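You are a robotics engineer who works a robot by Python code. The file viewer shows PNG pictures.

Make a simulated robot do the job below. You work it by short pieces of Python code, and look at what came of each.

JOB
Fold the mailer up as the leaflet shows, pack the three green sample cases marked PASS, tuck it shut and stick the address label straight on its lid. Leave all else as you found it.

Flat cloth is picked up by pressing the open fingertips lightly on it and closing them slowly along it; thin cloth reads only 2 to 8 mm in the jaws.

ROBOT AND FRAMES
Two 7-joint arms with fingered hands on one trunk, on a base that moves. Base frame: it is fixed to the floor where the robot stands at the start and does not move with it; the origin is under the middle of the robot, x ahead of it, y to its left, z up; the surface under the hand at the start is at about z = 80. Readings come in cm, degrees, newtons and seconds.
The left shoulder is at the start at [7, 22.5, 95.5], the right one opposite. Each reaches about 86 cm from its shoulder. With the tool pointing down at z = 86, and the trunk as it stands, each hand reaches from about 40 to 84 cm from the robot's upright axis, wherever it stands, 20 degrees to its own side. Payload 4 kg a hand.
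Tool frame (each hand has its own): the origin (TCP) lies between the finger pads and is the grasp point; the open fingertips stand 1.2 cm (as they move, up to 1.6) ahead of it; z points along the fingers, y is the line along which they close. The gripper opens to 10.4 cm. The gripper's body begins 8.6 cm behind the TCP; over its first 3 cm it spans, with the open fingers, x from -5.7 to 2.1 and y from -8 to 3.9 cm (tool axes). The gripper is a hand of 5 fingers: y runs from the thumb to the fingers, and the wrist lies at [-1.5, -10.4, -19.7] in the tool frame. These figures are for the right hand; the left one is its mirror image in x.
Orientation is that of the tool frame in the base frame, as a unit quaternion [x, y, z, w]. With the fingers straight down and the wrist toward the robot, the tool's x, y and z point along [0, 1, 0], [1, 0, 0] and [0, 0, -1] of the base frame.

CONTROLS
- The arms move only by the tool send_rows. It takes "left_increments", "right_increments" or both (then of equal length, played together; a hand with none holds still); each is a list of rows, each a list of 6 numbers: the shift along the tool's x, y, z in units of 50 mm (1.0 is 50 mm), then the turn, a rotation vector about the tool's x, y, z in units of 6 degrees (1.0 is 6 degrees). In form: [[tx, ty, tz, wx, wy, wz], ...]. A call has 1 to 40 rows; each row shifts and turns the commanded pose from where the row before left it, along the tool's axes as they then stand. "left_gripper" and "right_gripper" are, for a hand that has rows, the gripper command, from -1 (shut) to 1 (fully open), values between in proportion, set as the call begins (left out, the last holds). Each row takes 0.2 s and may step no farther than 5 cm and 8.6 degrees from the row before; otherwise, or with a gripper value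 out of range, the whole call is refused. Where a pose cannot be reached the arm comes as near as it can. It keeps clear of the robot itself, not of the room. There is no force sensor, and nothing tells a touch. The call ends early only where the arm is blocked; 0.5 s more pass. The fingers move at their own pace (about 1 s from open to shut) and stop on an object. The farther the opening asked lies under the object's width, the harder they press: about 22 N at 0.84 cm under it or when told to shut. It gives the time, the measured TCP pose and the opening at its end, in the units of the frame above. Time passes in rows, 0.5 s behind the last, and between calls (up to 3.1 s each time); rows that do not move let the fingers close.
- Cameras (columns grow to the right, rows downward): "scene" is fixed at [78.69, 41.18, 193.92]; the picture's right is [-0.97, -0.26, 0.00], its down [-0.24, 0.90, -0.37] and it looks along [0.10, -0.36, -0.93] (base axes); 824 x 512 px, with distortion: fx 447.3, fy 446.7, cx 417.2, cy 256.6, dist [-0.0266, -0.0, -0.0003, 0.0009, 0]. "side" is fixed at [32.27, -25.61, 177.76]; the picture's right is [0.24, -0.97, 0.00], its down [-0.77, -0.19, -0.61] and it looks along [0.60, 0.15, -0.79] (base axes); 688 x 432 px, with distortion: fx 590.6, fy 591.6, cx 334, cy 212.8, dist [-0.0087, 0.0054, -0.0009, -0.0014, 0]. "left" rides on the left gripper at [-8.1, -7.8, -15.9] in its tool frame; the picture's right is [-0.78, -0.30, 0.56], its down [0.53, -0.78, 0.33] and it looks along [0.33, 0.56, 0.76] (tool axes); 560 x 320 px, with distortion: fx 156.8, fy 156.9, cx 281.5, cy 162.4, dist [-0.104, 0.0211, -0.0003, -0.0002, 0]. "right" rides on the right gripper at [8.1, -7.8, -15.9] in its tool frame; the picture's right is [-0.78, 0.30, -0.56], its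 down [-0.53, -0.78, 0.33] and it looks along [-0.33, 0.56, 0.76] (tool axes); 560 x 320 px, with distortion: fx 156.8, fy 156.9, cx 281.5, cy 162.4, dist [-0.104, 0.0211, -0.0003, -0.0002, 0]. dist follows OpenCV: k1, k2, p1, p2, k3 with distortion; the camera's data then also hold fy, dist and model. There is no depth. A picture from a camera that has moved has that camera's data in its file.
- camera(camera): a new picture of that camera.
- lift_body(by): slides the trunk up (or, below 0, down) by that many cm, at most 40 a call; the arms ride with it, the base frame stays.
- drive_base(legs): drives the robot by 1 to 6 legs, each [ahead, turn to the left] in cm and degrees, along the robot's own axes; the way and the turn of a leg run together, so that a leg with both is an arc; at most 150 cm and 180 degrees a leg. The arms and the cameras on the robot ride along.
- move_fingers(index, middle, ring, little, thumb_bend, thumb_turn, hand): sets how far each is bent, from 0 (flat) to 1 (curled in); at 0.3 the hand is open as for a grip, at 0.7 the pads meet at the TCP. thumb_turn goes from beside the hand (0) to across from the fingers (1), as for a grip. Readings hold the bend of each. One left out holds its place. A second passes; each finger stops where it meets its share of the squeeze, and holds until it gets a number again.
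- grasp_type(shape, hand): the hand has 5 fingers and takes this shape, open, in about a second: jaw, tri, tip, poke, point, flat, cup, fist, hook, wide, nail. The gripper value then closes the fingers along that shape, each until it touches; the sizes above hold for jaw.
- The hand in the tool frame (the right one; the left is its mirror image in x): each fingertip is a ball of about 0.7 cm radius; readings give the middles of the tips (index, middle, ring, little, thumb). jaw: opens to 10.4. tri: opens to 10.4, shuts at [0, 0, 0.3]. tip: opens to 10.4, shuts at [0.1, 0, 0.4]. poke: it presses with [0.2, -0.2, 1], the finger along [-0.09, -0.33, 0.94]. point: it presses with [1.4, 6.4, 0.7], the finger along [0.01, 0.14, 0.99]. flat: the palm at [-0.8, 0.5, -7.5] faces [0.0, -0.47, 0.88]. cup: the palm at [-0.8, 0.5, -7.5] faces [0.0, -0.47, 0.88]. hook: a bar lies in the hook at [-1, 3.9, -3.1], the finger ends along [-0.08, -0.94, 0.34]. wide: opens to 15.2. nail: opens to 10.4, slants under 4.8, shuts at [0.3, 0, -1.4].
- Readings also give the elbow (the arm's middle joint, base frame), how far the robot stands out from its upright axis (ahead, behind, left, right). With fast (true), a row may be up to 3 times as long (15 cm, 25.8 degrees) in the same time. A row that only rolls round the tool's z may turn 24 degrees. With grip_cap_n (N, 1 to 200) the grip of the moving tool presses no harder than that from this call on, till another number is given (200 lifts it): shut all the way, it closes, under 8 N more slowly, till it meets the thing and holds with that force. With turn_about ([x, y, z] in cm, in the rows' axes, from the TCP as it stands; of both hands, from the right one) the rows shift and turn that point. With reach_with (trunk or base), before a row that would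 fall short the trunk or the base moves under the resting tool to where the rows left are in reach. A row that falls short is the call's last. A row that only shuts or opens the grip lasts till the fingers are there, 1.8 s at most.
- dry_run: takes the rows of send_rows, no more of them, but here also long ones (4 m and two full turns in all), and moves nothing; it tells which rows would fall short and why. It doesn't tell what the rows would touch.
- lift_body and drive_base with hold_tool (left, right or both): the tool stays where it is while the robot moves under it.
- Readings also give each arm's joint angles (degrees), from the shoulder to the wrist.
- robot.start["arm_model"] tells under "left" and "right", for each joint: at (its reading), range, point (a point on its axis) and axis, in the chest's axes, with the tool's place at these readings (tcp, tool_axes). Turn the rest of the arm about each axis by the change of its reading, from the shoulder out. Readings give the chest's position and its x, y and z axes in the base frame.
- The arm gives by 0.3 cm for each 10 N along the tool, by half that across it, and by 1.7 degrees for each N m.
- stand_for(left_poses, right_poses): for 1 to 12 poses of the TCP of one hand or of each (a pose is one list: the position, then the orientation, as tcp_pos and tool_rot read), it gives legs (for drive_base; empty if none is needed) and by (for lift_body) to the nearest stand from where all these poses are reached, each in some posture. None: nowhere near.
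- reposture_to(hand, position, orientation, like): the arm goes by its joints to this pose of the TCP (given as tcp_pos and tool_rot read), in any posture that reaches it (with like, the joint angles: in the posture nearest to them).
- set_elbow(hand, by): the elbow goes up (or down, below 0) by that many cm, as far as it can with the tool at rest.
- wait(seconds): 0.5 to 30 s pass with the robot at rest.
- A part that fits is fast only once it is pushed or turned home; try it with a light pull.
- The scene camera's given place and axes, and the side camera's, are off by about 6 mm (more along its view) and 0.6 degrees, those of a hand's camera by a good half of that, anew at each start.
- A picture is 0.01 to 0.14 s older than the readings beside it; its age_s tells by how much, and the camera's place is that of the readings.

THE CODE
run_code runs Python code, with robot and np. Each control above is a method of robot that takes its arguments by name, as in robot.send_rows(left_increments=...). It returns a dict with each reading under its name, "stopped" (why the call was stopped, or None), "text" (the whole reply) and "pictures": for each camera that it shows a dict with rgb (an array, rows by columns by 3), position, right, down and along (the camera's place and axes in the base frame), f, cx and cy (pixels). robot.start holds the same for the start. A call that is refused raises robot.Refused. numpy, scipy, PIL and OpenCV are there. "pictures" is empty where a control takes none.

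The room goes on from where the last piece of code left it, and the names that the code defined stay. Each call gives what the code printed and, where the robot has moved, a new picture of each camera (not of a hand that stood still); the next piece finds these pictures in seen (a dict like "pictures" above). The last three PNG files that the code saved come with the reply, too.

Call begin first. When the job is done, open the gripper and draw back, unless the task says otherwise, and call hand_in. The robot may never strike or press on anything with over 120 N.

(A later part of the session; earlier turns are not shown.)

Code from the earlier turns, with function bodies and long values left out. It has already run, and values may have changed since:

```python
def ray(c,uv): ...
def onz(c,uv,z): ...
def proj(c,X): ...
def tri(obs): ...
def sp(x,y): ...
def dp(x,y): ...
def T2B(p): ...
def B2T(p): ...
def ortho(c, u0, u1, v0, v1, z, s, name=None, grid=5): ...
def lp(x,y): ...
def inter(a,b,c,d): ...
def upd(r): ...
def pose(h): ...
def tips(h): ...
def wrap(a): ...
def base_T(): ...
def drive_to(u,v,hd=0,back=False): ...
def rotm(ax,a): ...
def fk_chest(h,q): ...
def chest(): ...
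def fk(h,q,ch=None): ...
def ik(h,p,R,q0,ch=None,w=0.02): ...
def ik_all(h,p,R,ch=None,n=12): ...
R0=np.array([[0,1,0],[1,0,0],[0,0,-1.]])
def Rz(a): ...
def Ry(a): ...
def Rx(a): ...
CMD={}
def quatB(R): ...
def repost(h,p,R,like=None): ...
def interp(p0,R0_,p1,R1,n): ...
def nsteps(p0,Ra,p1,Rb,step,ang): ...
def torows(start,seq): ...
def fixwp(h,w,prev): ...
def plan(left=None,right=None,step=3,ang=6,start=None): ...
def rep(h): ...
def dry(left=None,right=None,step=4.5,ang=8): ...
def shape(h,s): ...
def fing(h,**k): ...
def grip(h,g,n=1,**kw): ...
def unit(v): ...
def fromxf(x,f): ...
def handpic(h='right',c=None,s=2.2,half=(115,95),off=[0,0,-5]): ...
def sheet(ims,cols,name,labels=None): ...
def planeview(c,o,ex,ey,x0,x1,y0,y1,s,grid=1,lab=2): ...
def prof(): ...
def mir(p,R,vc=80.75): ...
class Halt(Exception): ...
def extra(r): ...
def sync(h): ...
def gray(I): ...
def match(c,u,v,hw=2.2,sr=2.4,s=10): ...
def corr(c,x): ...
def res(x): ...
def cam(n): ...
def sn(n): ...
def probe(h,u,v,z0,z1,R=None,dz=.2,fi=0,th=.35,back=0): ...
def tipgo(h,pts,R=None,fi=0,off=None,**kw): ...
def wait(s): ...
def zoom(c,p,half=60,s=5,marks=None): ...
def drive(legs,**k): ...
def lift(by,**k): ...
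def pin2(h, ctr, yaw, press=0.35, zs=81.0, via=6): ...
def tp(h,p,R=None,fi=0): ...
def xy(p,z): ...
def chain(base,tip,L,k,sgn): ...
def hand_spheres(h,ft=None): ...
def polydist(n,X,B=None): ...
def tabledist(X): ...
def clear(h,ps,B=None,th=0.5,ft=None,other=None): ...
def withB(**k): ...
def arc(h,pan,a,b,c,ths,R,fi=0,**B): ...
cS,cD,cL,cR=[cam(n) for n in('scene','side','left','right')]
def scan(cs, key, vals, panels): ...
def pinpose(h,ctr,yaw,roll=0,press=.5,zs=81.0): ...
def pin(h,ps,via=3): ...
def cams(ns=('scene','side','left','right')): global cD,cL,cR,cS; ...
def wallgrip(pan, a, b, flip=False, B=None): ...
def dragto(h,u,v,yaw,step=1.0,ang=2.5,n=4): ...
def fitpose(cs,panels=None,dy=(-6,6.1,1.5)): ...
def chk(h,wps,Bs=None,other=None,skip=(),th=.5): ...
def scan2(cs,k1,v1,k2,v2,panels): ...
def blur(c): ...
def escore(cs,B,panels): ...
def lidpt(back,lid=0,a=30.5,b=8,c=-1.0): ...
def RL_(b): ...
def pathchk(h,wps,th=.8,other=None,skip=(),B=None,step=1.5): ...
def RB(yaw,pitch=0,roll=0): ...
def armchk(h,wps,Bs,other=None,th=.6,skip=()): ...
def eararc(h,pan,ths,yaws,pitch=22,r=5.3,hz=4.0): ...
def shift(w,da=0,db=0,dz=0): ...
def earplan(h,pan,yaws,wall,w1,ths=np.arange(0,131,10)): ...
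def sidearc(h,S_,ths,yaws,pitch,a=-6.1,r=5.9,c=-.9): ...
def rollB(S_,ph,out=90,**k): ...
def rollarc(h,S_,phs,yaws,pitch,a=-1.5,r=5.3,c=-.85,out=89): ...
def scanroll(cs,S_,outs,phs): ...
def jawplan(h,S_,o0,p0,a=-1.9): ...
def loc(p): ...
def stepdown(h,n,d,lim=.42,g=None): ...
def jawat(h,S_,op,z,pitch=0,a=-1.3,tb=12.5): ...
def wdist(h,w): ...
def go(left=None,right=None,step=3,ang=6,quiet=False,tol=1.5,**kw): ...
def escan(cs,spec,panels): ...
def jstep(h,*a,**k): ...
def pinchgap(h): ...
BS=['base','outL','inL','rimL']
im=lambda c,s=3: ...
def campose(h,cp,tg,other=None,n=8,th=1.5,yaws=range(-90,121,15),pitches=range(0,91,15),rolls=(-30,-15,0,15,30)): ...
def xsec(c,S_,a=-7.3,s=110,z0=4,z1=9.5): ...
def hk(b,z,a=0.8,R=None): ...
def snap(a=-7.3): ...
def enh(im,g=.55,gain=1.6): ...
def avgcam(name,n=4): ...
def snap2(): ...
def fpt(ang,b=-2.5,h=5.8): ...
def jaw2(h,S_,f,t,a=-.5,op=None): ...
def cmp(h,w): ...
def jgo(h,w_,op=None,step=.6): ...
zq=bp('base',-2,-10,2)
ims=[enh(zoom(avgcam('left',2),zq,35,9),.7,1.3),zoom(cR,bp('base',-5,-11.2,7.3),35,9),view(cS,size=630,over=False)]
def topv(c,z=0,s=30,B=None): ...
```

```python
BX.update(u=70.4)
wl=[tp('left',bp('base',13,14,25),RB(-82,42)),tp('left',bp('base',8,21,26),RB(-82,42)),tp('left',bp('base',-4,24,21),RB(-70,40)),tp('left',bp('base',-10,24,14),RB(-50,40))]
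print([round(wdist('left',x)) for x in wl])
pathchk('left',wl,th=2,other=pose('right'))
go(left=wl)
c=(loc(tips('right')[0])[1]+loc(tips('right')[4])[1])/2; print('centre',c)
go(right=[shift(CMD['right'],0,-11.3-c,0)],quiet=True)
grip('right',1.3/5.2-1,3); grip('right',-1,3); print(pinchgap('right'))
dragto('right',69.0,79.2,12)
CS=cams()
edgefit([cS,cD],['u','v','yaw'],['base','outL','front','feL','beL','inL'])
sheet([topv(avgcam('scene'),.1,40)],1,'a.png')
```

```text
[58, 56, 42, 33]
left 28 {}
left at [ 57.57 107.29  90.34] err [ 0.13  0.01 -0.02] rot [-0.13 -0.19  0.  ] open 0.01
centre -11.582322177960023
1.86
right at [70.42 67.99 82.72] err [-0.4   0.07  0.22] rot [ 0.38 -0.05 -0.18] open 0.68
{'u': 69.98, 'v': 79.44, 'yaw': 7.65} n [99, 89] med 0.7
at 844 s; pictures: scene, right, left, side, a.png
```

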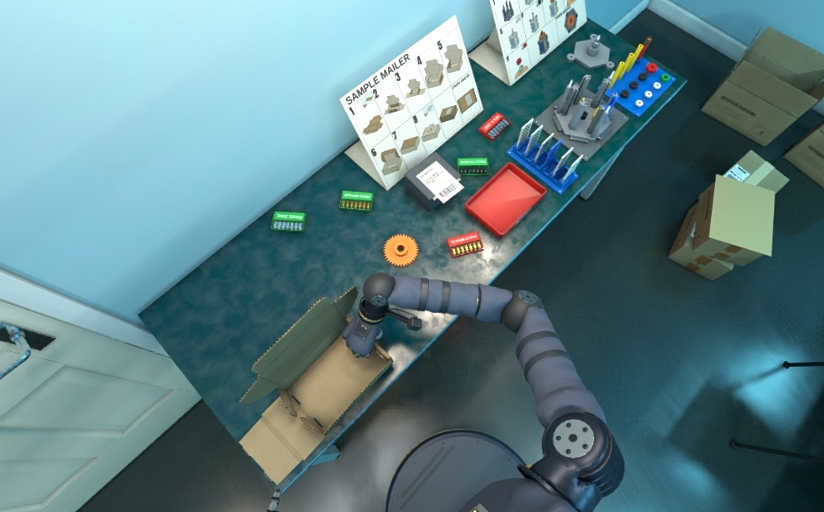

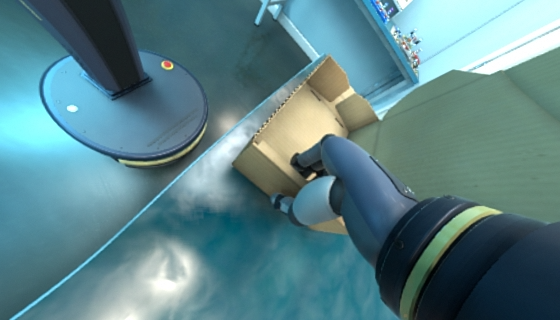

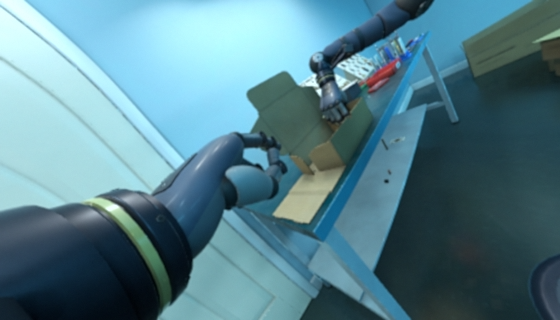

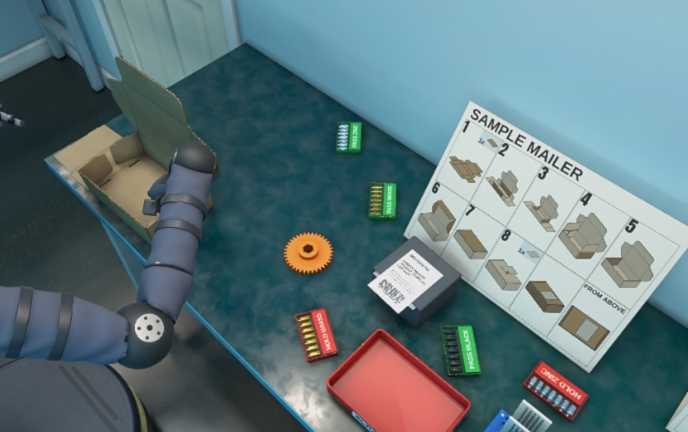

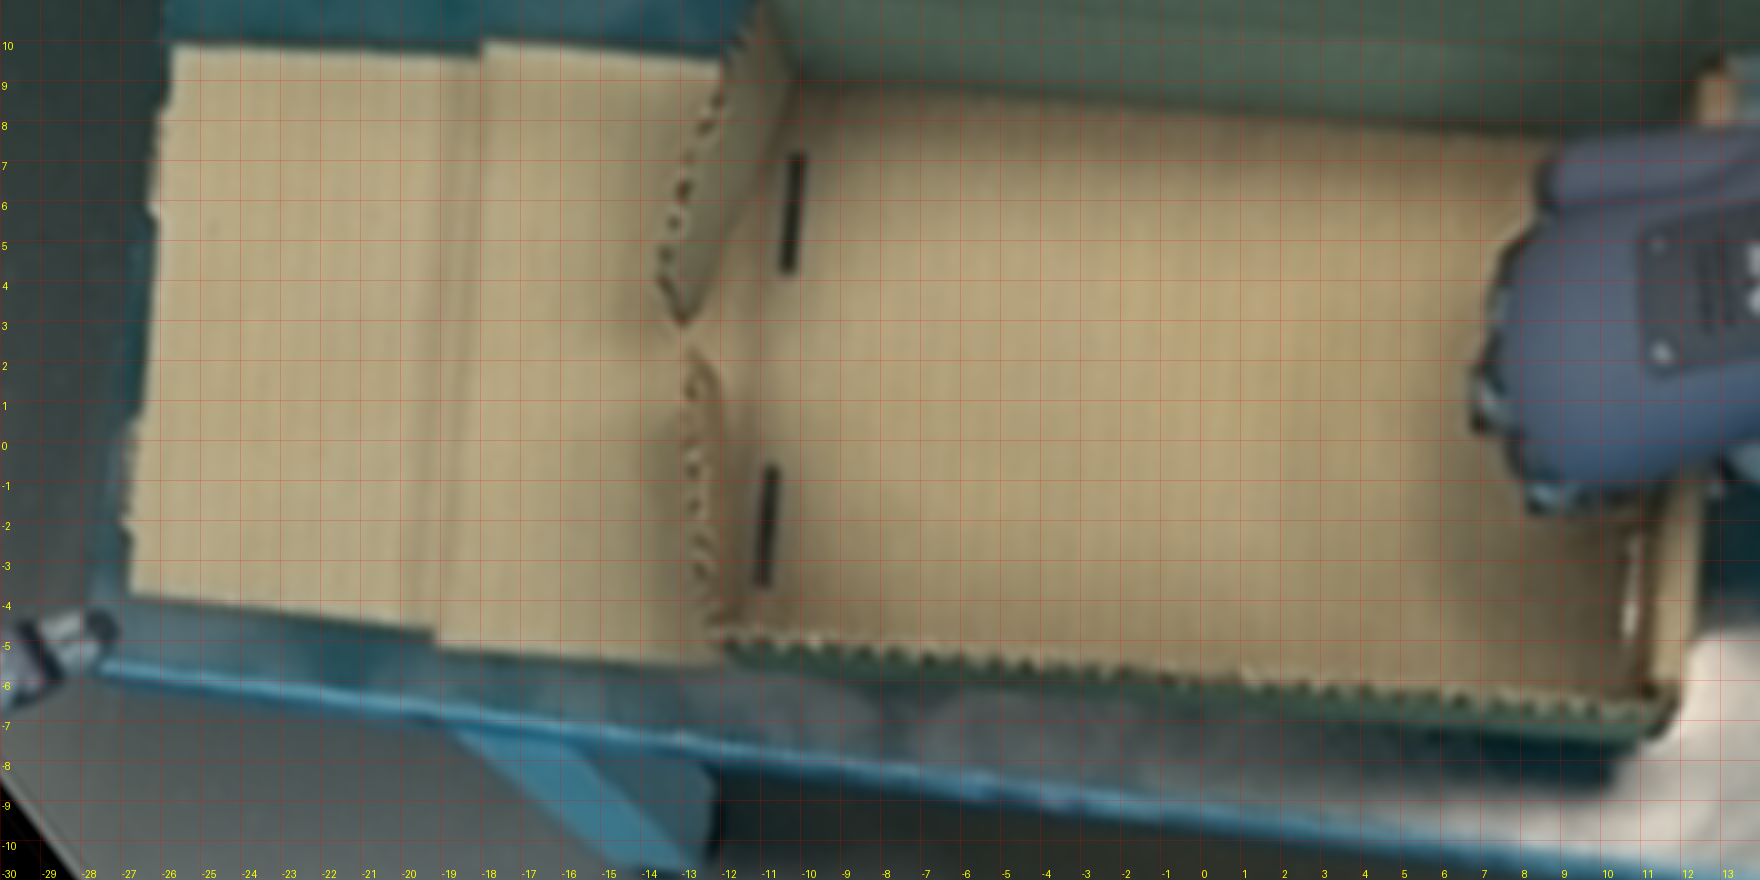

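```python
BX.update(u=70.6,v=79.2,yaw=3.2)
FP=['base','outL','front','feL','beL','inL']
edgefit([cS,cD],['u','v','yaw'],FP,rng=(3,2,1.5,1.5,1.5,1.5))
dragto('right',68.9,79.2,9.5)
CS=cams()
edgefit([cS,cD],['u','v','yaw'],FP)
sheet([topv(avgcam('scene'),.1,40)],1,'a.png')
```

```text
{'u': 70.71, 'v': 79.3, 'yaw': 2.54} n [176, 174] med 0.49
right at [70.12 67.98 82.68] err [-0.26  0.06  0.18] rot [ 0.41  0.04 -0.42] open 0.64
{'u': 70.24, 'v': 79.29, 'yaw': 2.83} n [190, 178] med 0.49
at 845 s; pictures: scene, right, side, a.png
```

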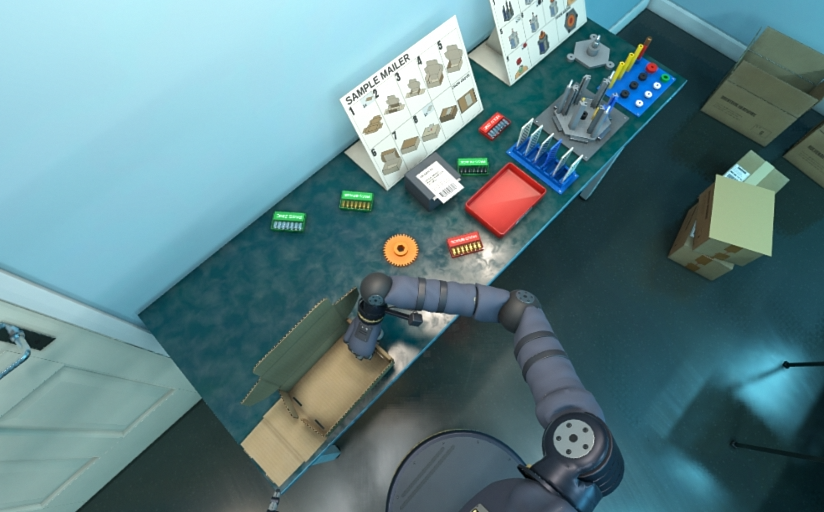

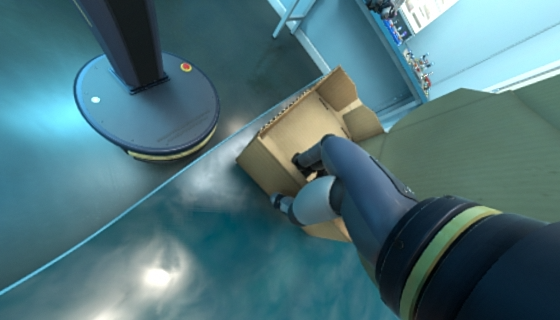

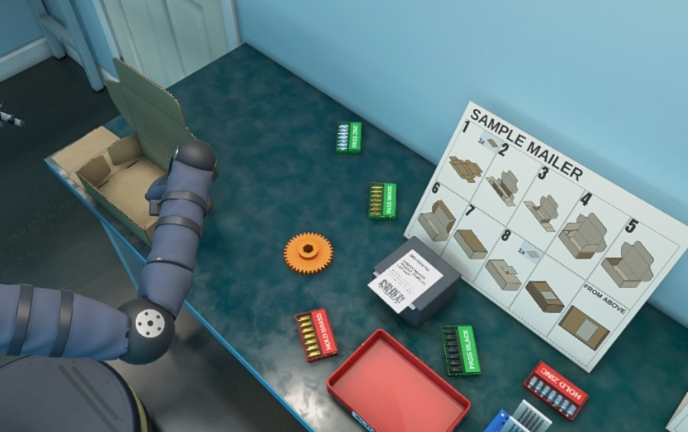

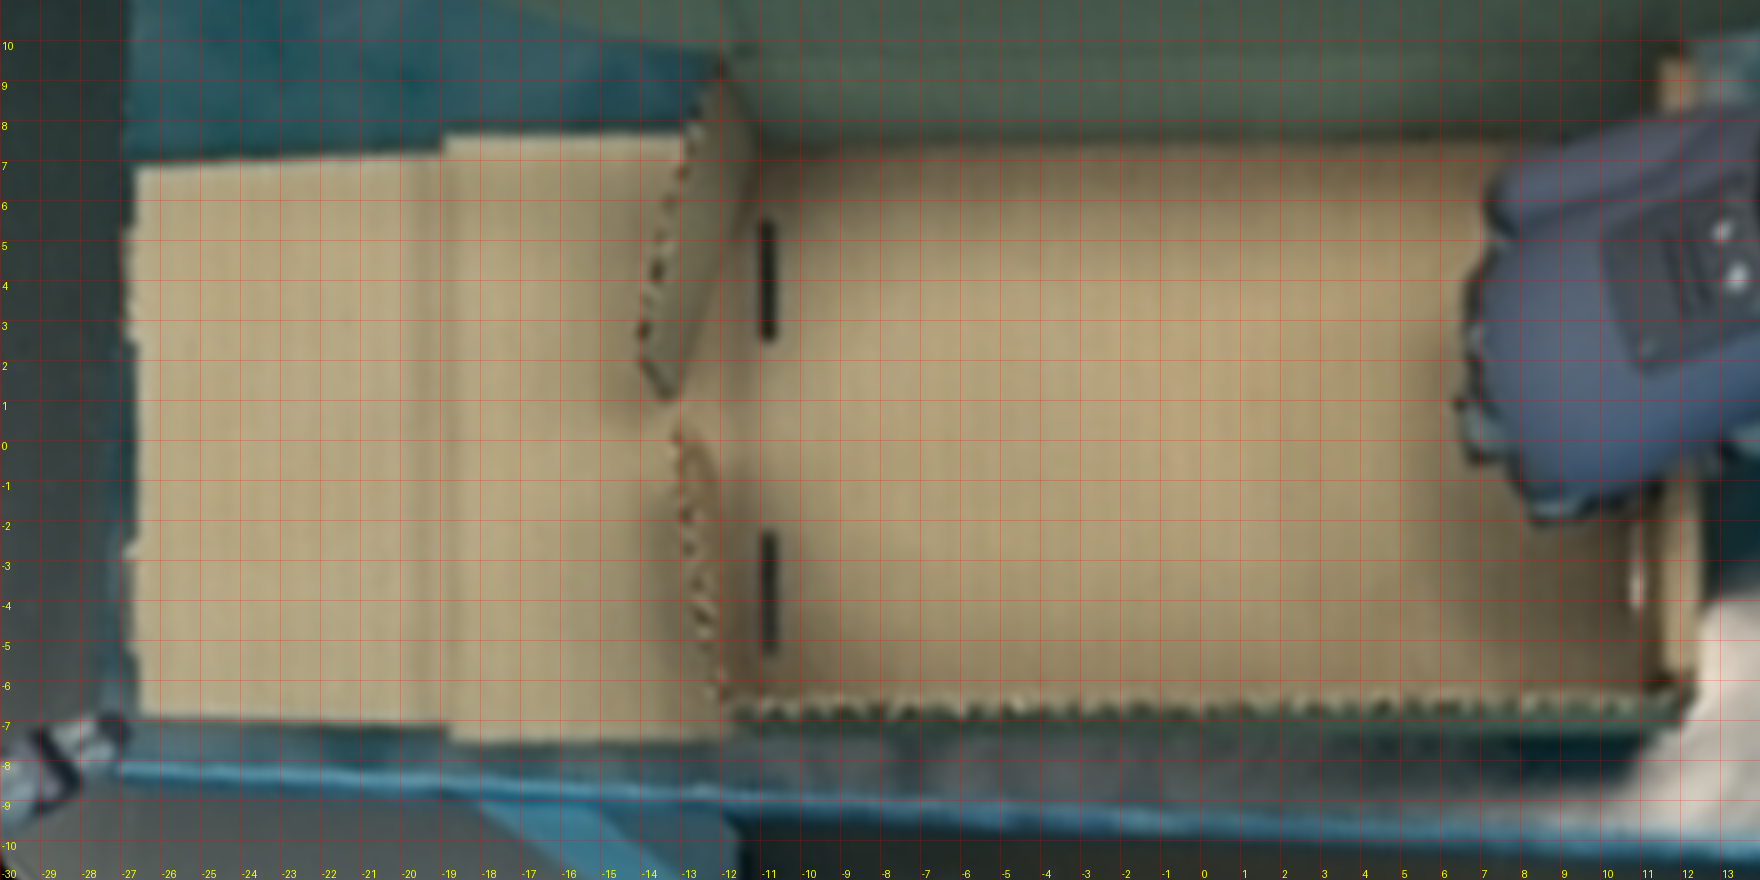

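```python
p,R=CMD['right']; go(right=[(p,Rz(9.5)@Rz(90)@Ry(7)@R0)],ang=3)
RD=RB(-75,3)
wl=[tp('left',bp('base',-8,12,15),RB(-65,20)),tp('left',bp('base',-4.5,4,11),RD),tp('left',bp('base',-4.5,4,4.3),RD),tp('left',bp('base',-6.6,4,4.3),RD)]
print([round(wdist('left',x)) for x in wl])
pathchk('left',wl,th=1.2,other=pose('right'),step=.7); _=dry(left=wl)
```

```text
right at [70.08 68.21 82.67] err [-0.3   0.29  0.17] rot [ 0.4  -0.06  0.43] open 0.64
[31, 38, 40, 38]
left 43 {('thumb3', 'front'): (-0.9, 41), ('thumb2', 'front'): (-0.9, 41), ('thumb3', 'feL'): (0.9, 41), ('middle2', 'feL'): (-0.0, 42), ('thumb2', 'feL'): (0.1, 41), ('middle3', 'feL'): (-0.0, 42), ('thumb1', 'front'): (0.6, 41), ('thumb1', 'feL'): (0.8, 39), ('ring3', 'feL'): (0.6, 40), ('ring2', 'feL'): (0.6, 40), ('index2', 'front'): (0.0, 42), ('index3', 'front'): (0.1, 42), ('index1', 'front'): (0.3, 42), ('middle2', 'front'): (0.9, 42), ('middle3', 'front'): (0.9, 42)}
every row is in reach
left fingertips at the last pose, as now bent (base frame): [[96.3, 40.2, 84.7], [100.2, 46.7, 90.0], [101.7, 46.7, 90.6], [102.9, 46.5, 91.0], [96.6, 43.4, 87.2]]
at 846 s; pictures: scene, right, side
```

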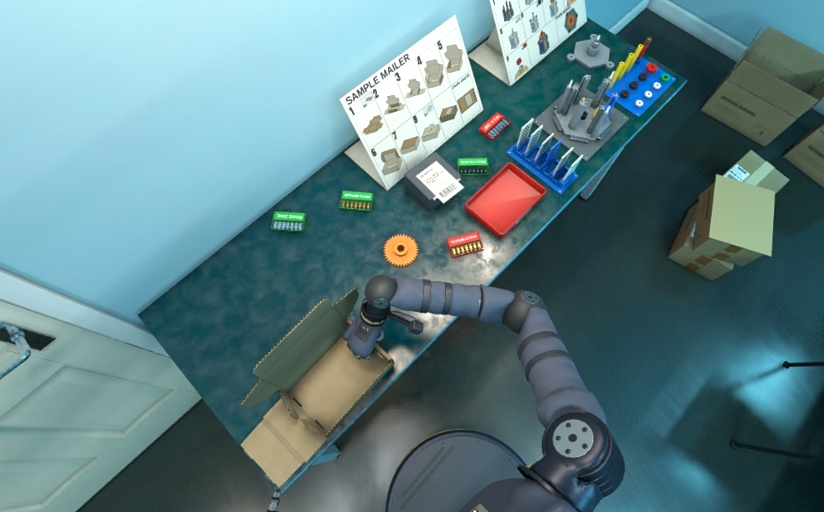

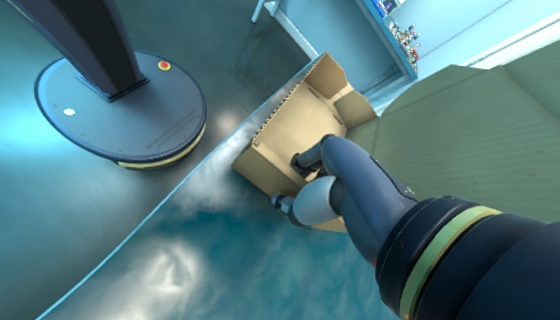

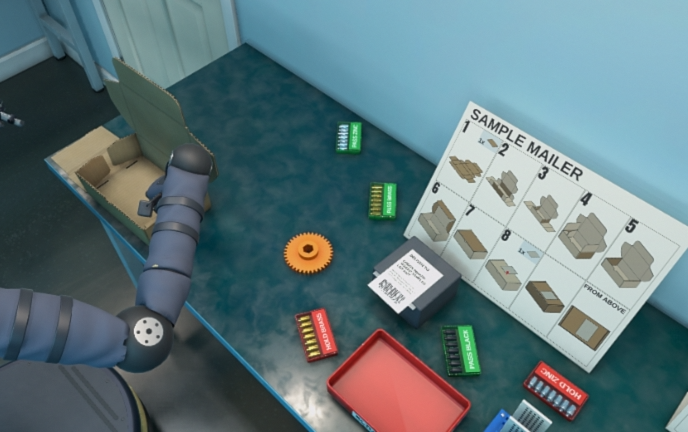

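```python
RD=RB(-88,0)
wl=[tp('left',bp('base',-8,12,15),RB(-65,20)),tp('left',bp('base',-4.5,5,11),RD),tp('left',bp('base',-4.5,5,6.0),RD),tp('left',bp('base',-6.7,5,6.0),RD)]
pathchk('left',wl,th=1.0,other=pose('right'),step=.7)
go(left=wl[:3]); go(left=[tp('left',bp('base',-9.0,5,6.0),RD)],step=.4)
go(left=[shift(CMD['left'],1.5,0,0),shift(CMD['left'],1.5,0,6)],step=1.5)
CS=cams(); BX.update(u=69.0,v=79.2,yaw=9)
edgefit([cS,cD],['u','v','yaw'],FP)
sheet([topv(avgcam('scene'),.1,40)],1,'a.png')
```

```text
left 42 {('index3', 'front'): (0.2, 41), ('thumb3', 'front'): (0.6, 41), ('index2', 'front'): (0.3, 41), ('thumb2', 'front'): (0.8, 41)}
left at [66.37 90.2  86.26] err [ 0.07 -0.13 -0.08] rot [-0.08 -0.14 -0.02] open 0.01
left at [61.86 90.01 86.34] err [ 0.05 -0.09  0.  ] rot [-0.18 -0.18  0.35] open 9.6
left at [63.15 90.02 92.35] err [-0.15 -0.16  0.01] rot [-0.11 -0.03 -0.02] open 0.02
{'u': 69.11, 'v': 79.22, 'yaw': 8.47} n [165, 152] med 0.51
at 854 s; pictures: scene, left, side, a.png
```

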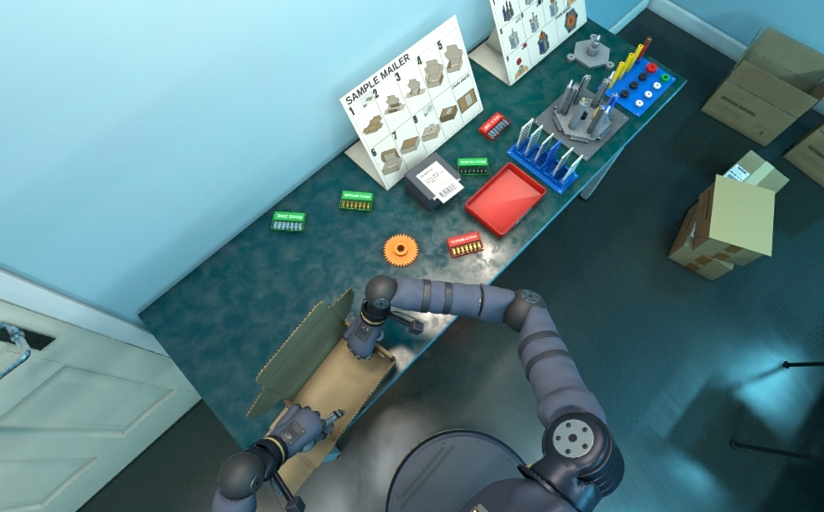

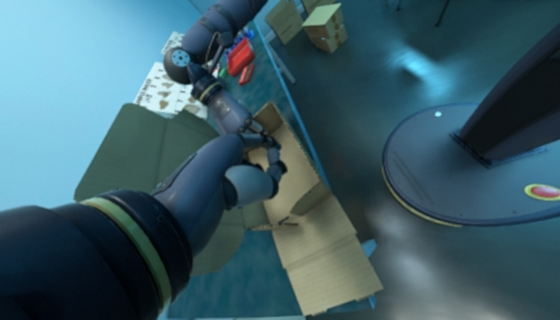

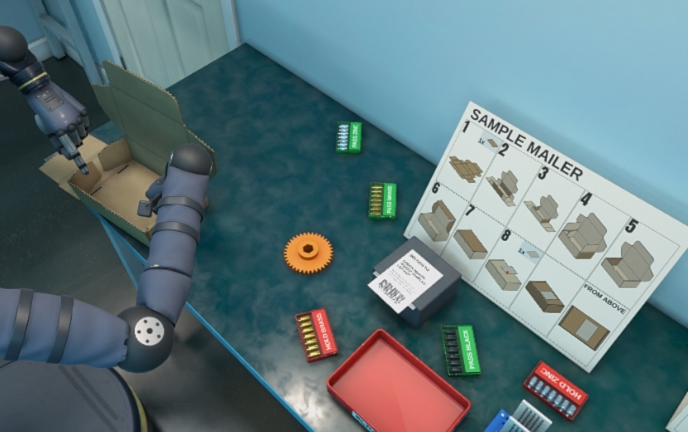

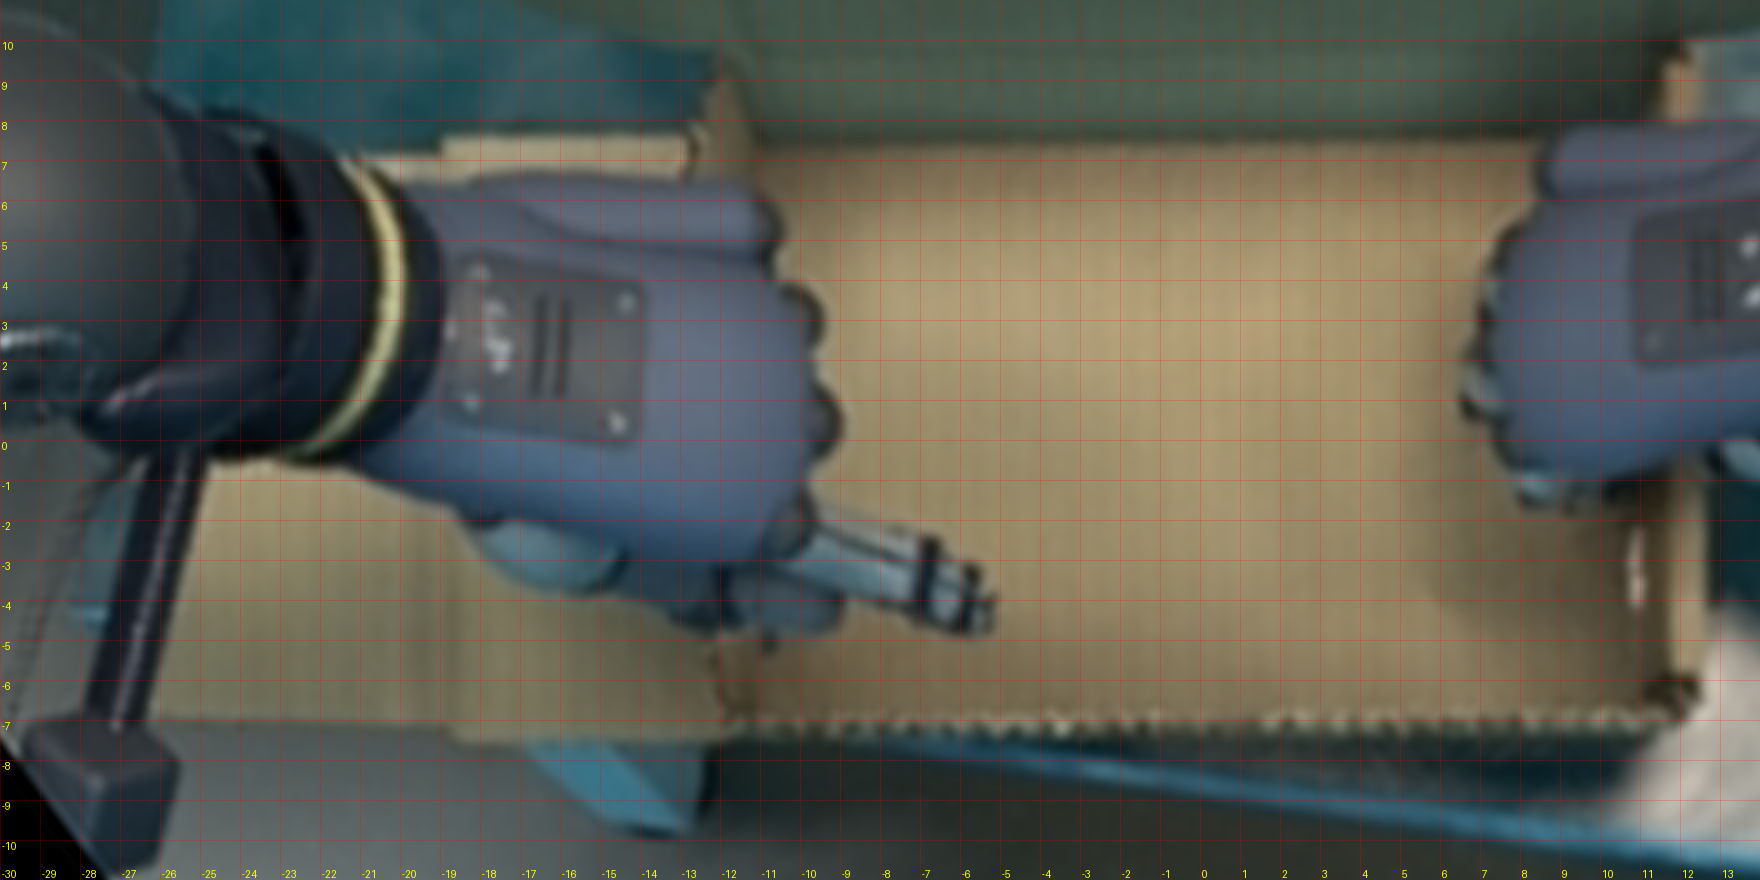

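```python
wl=[tp('left',bp('base',-8,14,15),RB(-70,20)),tp('left',bp('base',-11,22,12),RB(-50,40))]
pathchk('left',wl,th=1.5,other=pose('right')); print([round(wdist('left',x)) for x in wl])
go(left=wl)
for op in (1.4,2.4,3.6): grip('right',op/5.2-1,2)
R=RB(90,0)
go(right=[shift(CMD['right'],0,0,3)],step=1,quiet=True)
go(right=[shift(CMD['right'],0,0,5.5),(bp('base',-.5,-6,11),R),(bp('base',-.5,-3.5,10.5),R)],quiet=True)
grip('right',1.5/5.2-1,3)
CS=cams()
edgefit([cS,cD],['u','v','yaw'],FP,rng=(3,2,1.5,1.5,1.5,1.5))
wr=[(bp('base',-.5,-3.5,2.5),R),(bp('base',-.5,-3.5,0.45),R)]
pathchk('right',wr,th=1.2,other=pose('left'),skip=('base','table'))
sheet([topv(avgcam('scene'),.1,40),enh(zoom(avgcam('left',2),bp('base',0,-10,3),40,9),.7,1.3)],1,'a.png')
```

```text
left 14 {}
[28, 28]
left at [ 52.48 103.58  88.36] err [ 0.13  0.05 -0.01] rot [-0.34 -0.42  0.07] open 0.02
{'u': 69.55, 'v': 79.34, 'yaw': 7.26} n [207, 123] med 0.46
right 8 {}
at 863 s; pictures: scene, right, left, side, a.png
```

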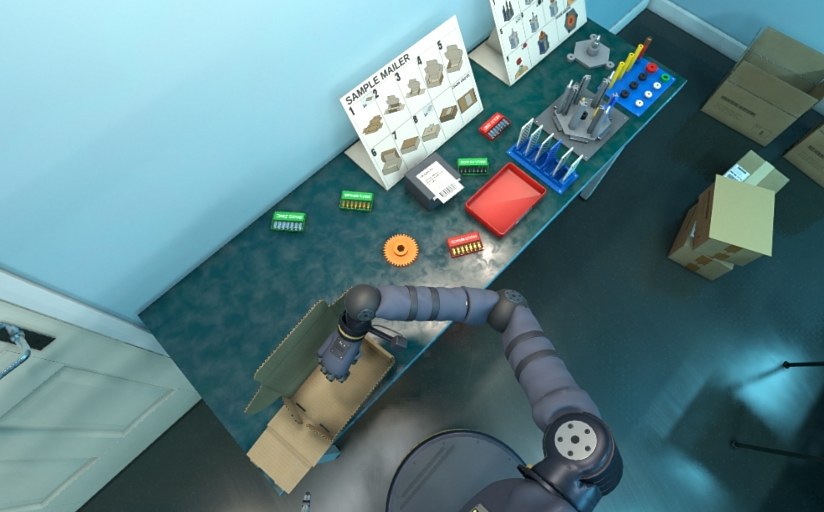

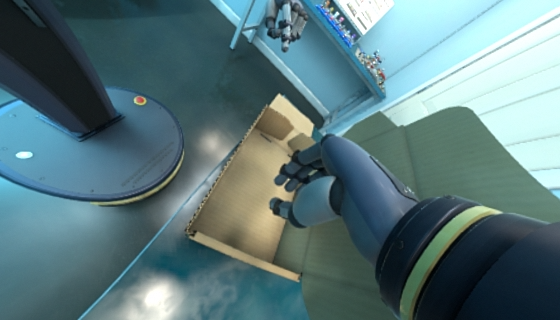

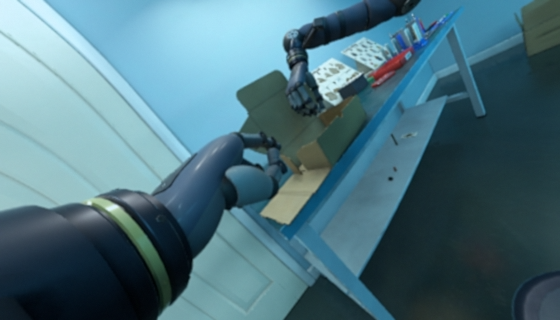

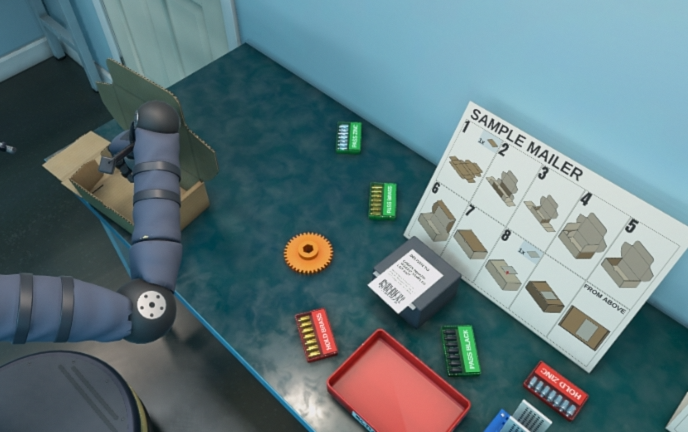

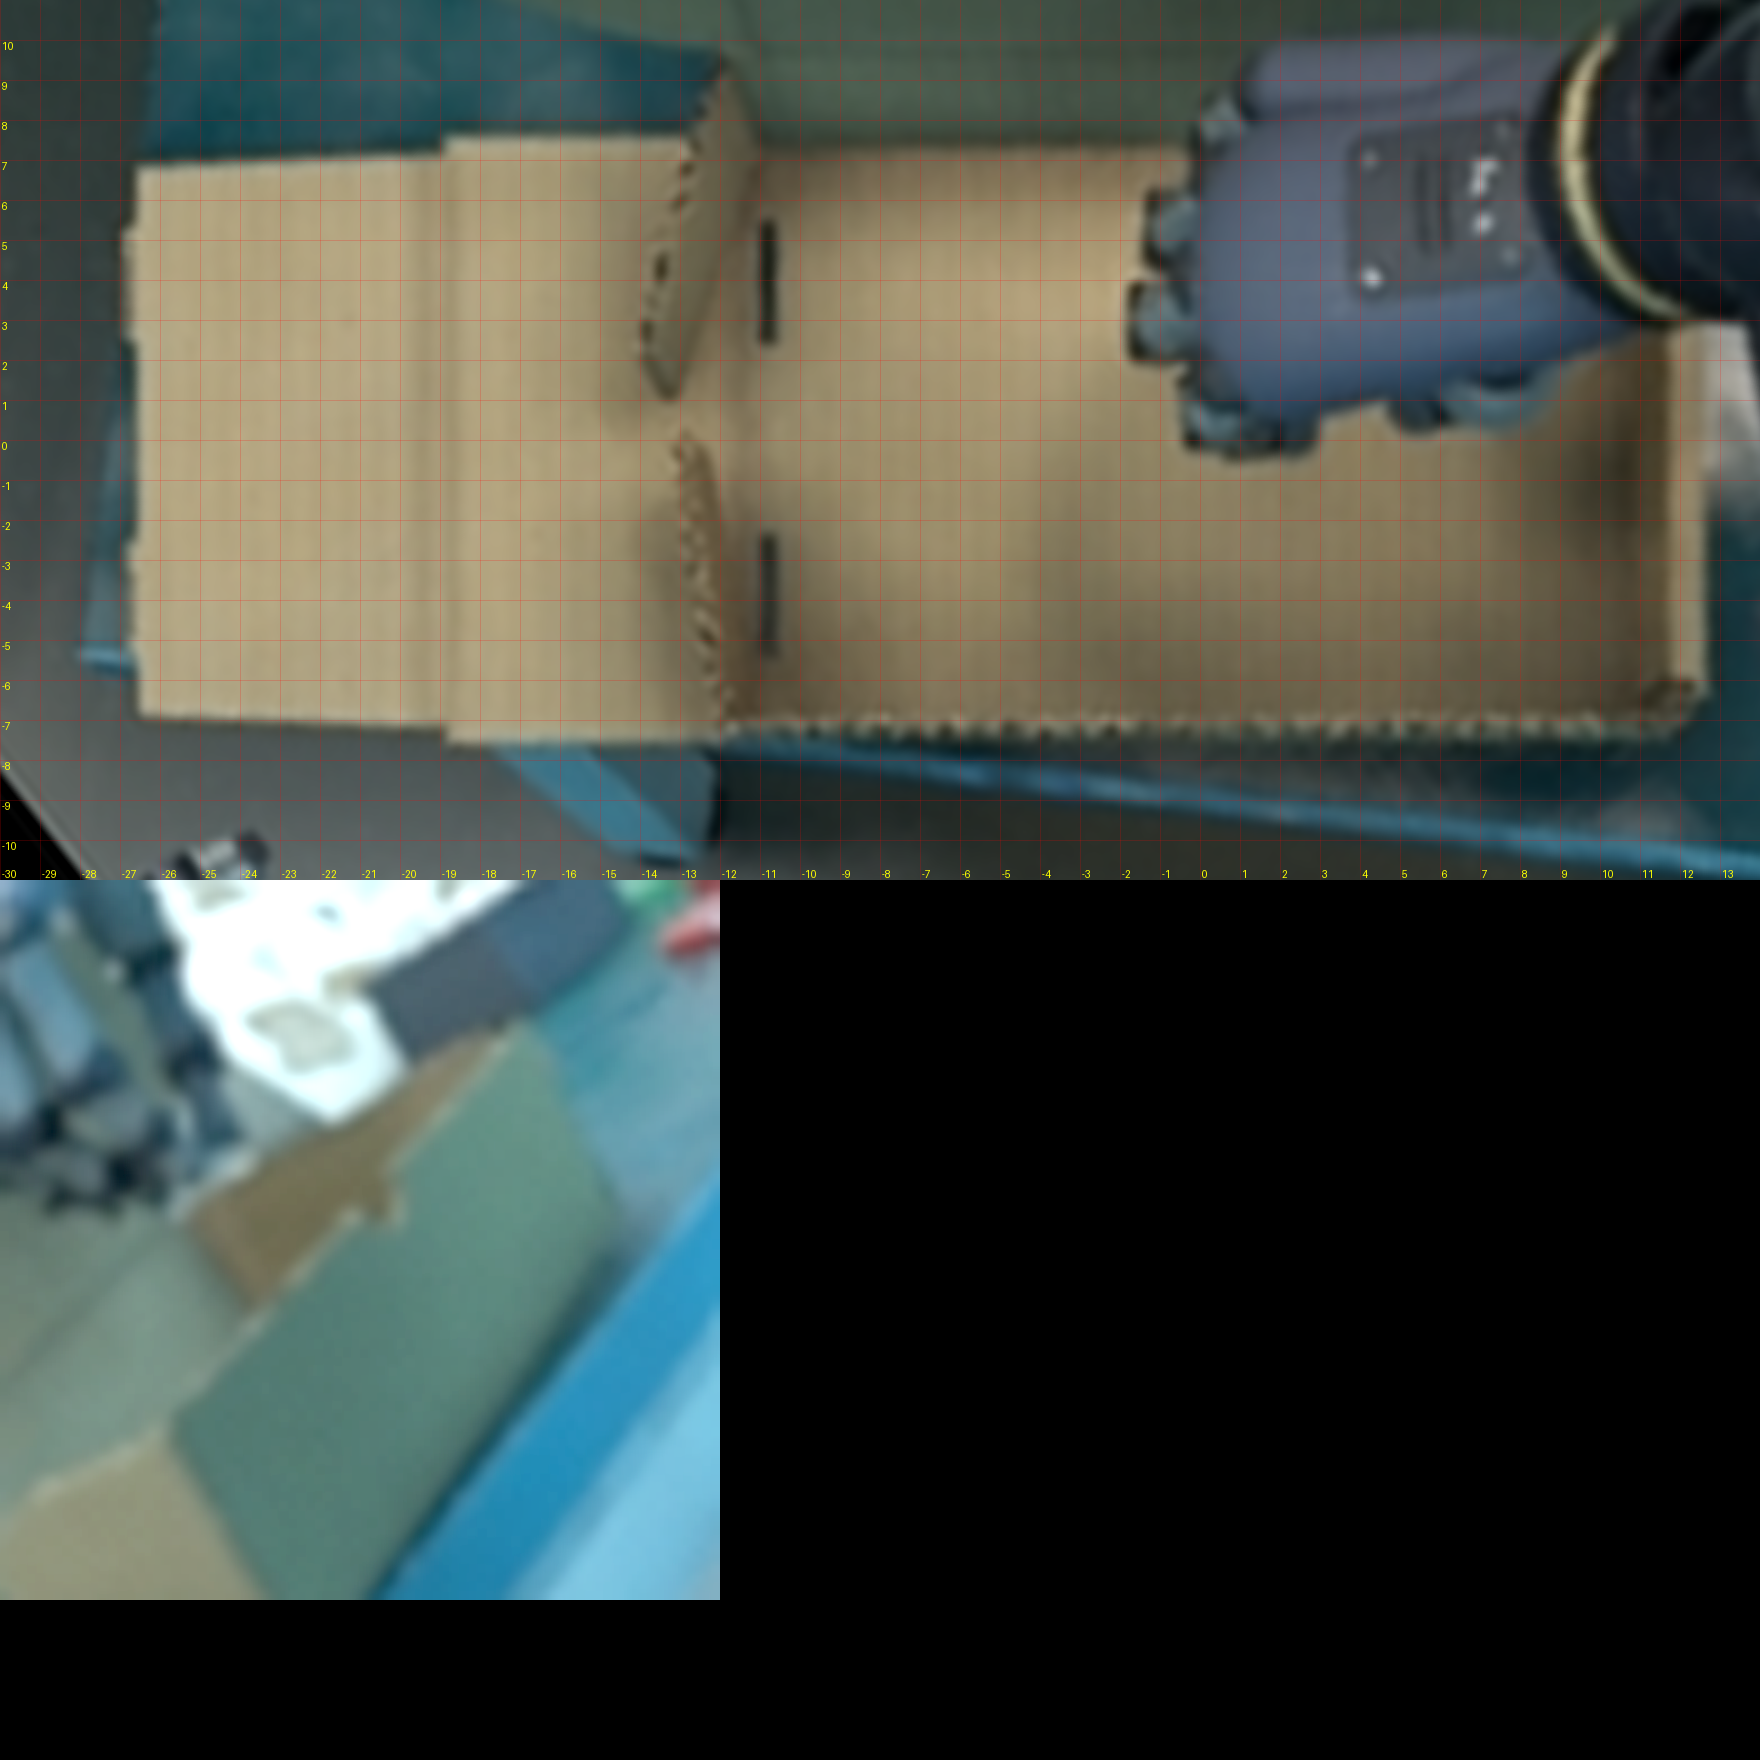

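```python
go(right=wr[:1]); go(right=wr[1:],step=.4)
BX.update(front=85.5)
RU=RB(-10,78)
pre=[tp('left',bp('base',-13,25,6),RB(-30,60)),tp('left',bp('base',-11,25.3,-1.4),RU),tp('left',bp('base',-6.5,25.3,-1.4),RU)]
up=[tp('left',bp('base',-6.5,25.3,1.0),RU),tp('left',bp('base',-5.0,24.3,1.3),RU),tp('left',bp('base',-5.4,17.5,1.3),RU)]
print([round(wdist('left',x)) for x in pre+up])
pathchk('left',pre,th=1,other=pose('right'),step=.7)
for x in up: print(clear('left',x,withB(outL=21,feL=81,beL=75),th=.9,other=pose('right')))
ths=[21,35,50,65,78,86,91]
wa,Bs=sidearc('left','L',ths,[-10,-15,-20,-25,-30,-30,-30],[78,75,70,65,60,55,55],a=-5.4)
armchk('left',wa,Bs,other=pose('right'),th=.9)
print([round(wdist('left',x)) for x in wa])
_=dry(left=pre+up+wa)
```

```text
right at [69.23 75.91 82.7 ] err [-0.27  0.11 -0.1 ] rot [ 0.25 -0.03  0.11] open 1.5
right at [69.29 76.   81.48] err [-0.2   0.2   0.73] rot [ 0.04 -0.47 -0.14] open 1.53
[38, 51, 52, 50, 50, 50]
left 31 {('index3', 'inL'): (0.6, 29), ('index3', 'table'): (-0.2, 30)}
{('index3', 'table'): 0.6}
{('index3', 'table'): 0.7, ('index2', 'table'): 0.8}
{('index3', 'outL'): 0.1, ('index2', 'outL'): 0.4, ('index3', 'rimL'): 0.7, ('index2', 'rimL'): 0.7, ('index3', 'table'): 0.6, ('index2', 'table'): 0.6}
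left {('index3', 'outL'): (0.1, 0), ('index2', 'outL'): (0.4, 0), ('index3', 'rimL'): (0.7, 0), ('index2', 'rimL'): (0.7, 0), ('index3', 'table'): (0.6, 0), ('index2', 'table'): (0.6, 0), ('index3', 'feL'): (0.4, 6)}
[50, 48, 44, 41, 39, 37, 37]
every row is in reach
left fingertips at the last pose, as now bent (base frame): [[99.7, 47.5, 86.3], [96.4, 55.8, 83.9], [97.2, 57.2, 84.0], [98.0, 58.2, 84.2], [97.0, 50.4, 85.3]]
at 866 s; pictures: scene, right, side
```

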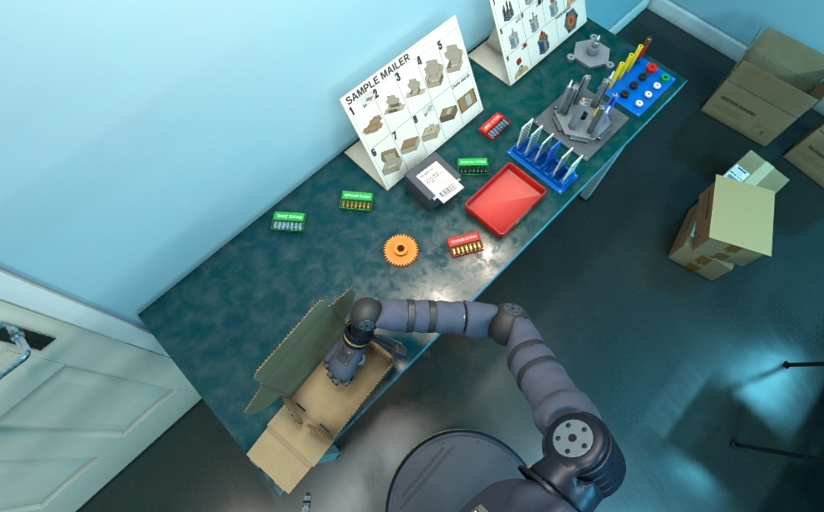

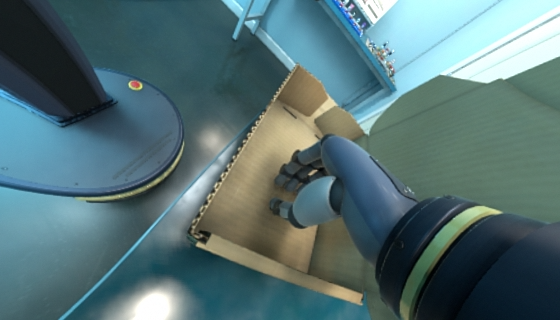

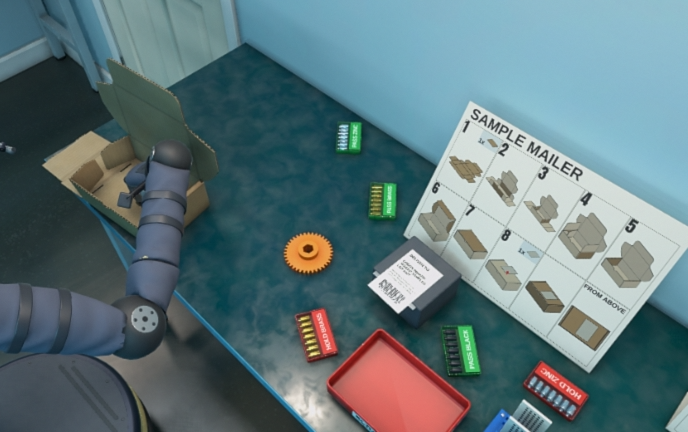

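```python
pre[2]=tp('left',bp('base',-6.7,25.3,-1.4),RU)
go(left=pre[:2]); go(left=[cmp('left',pre[2])],step=.6)
t=tips('left')[0]; print(loc(t))
go(left=[cmp('left',tp('left',bp('base',-6.65,25.3,.9),RU))],step=.4)
t=tips('left')[0]; print(loc(t))
CS=cams()
sheet([enh(zoom(cL,t,50,8),.8,1.2),zoom(cS,t,40,10)],2,'a.png')
```

```text
left at [ 54.26 104.38  72.77] err [ 0.06 -0.09 -0.12] rot [-0.16 -0.25  0.11] open 0.02
left at [ 58.5  105.05  72.62] err [-0.01  0.06 -0.12] rot [-0.22 -0.21  0.19] open 0.02
[-6.67 25.36 -1.66]
left at [ 58.6  104.95  75.09] err [ 0.04 -0.04  0.05] rot [-0.16 -0.25  0.11] open 9.61
[-6.59 25.24  0.81]
at 873 s; pictures: scene, left, side, a.png
```

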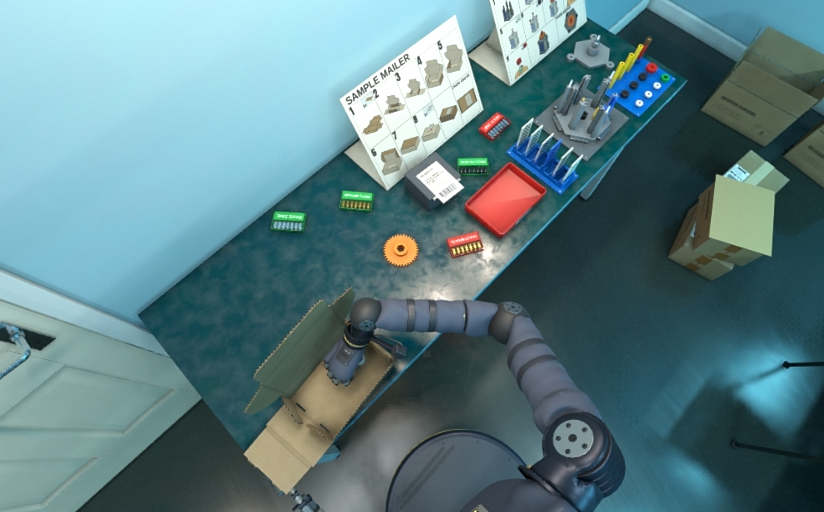

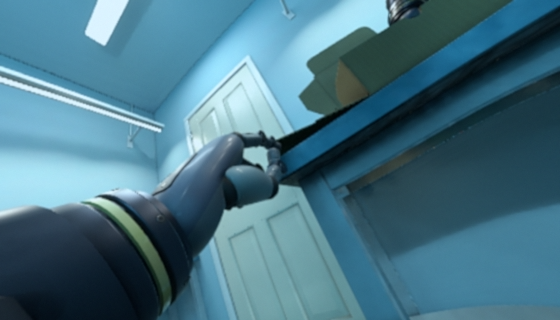

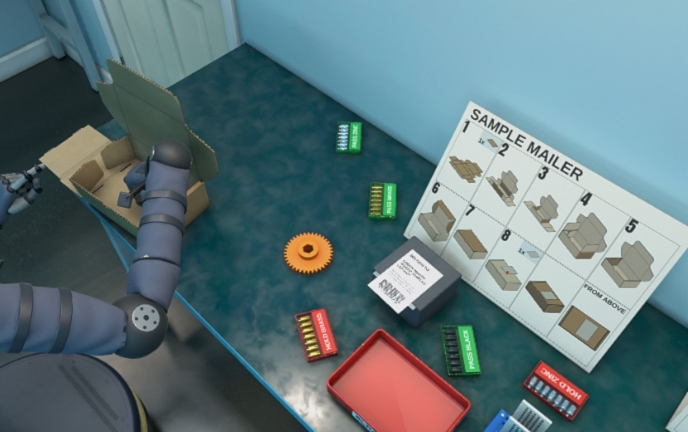

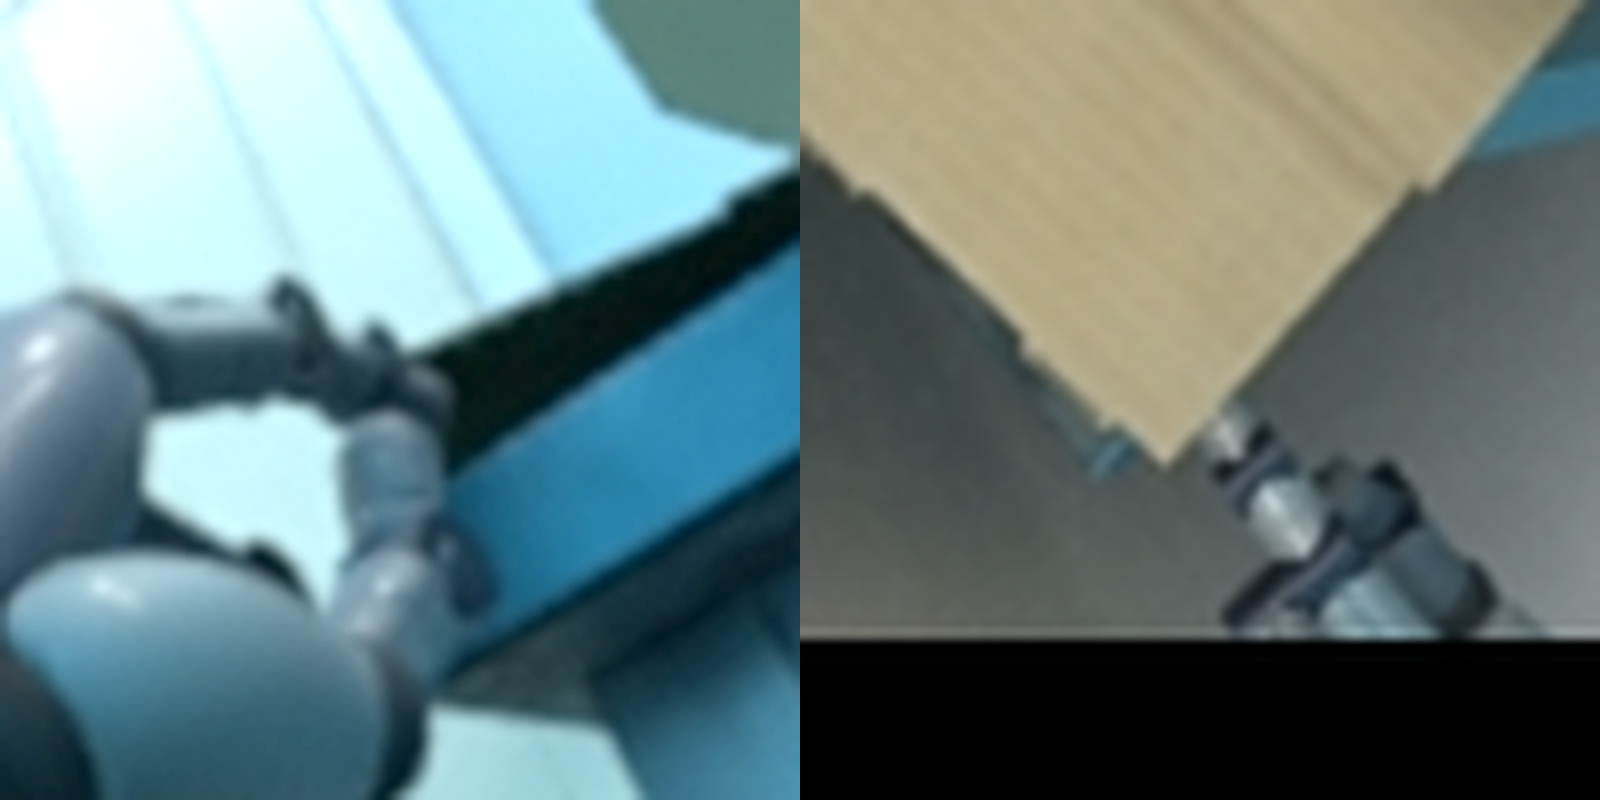

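```python
go(left=[tp('left',bp('base',-5.4,24.8,1.3),RU),tp('left',bp('base',-5.4,17.5,1.4),RU)],step=1)
go(left=wa[1:4],step=1.0)
BX.update(outL=65)
CS=cams()
sheet([view(cS,size=800),view(cR,ctr=bp('base',0,12,7),half=70,size=800,over=False)],2,'a.png')
```

```text
left at [60.73 97.41 75.64] err [-0.01 -0.04 -0.05] rot [-0.37 -0.31  0.28] open 9.61
left at [60.11 95.56 79.56] err [-0.1  -0.04 -0.15] rot [ 0.06 -0.33 -0.12] open 0.0
at 877 s; pictures: scene, left, side, a.png
```

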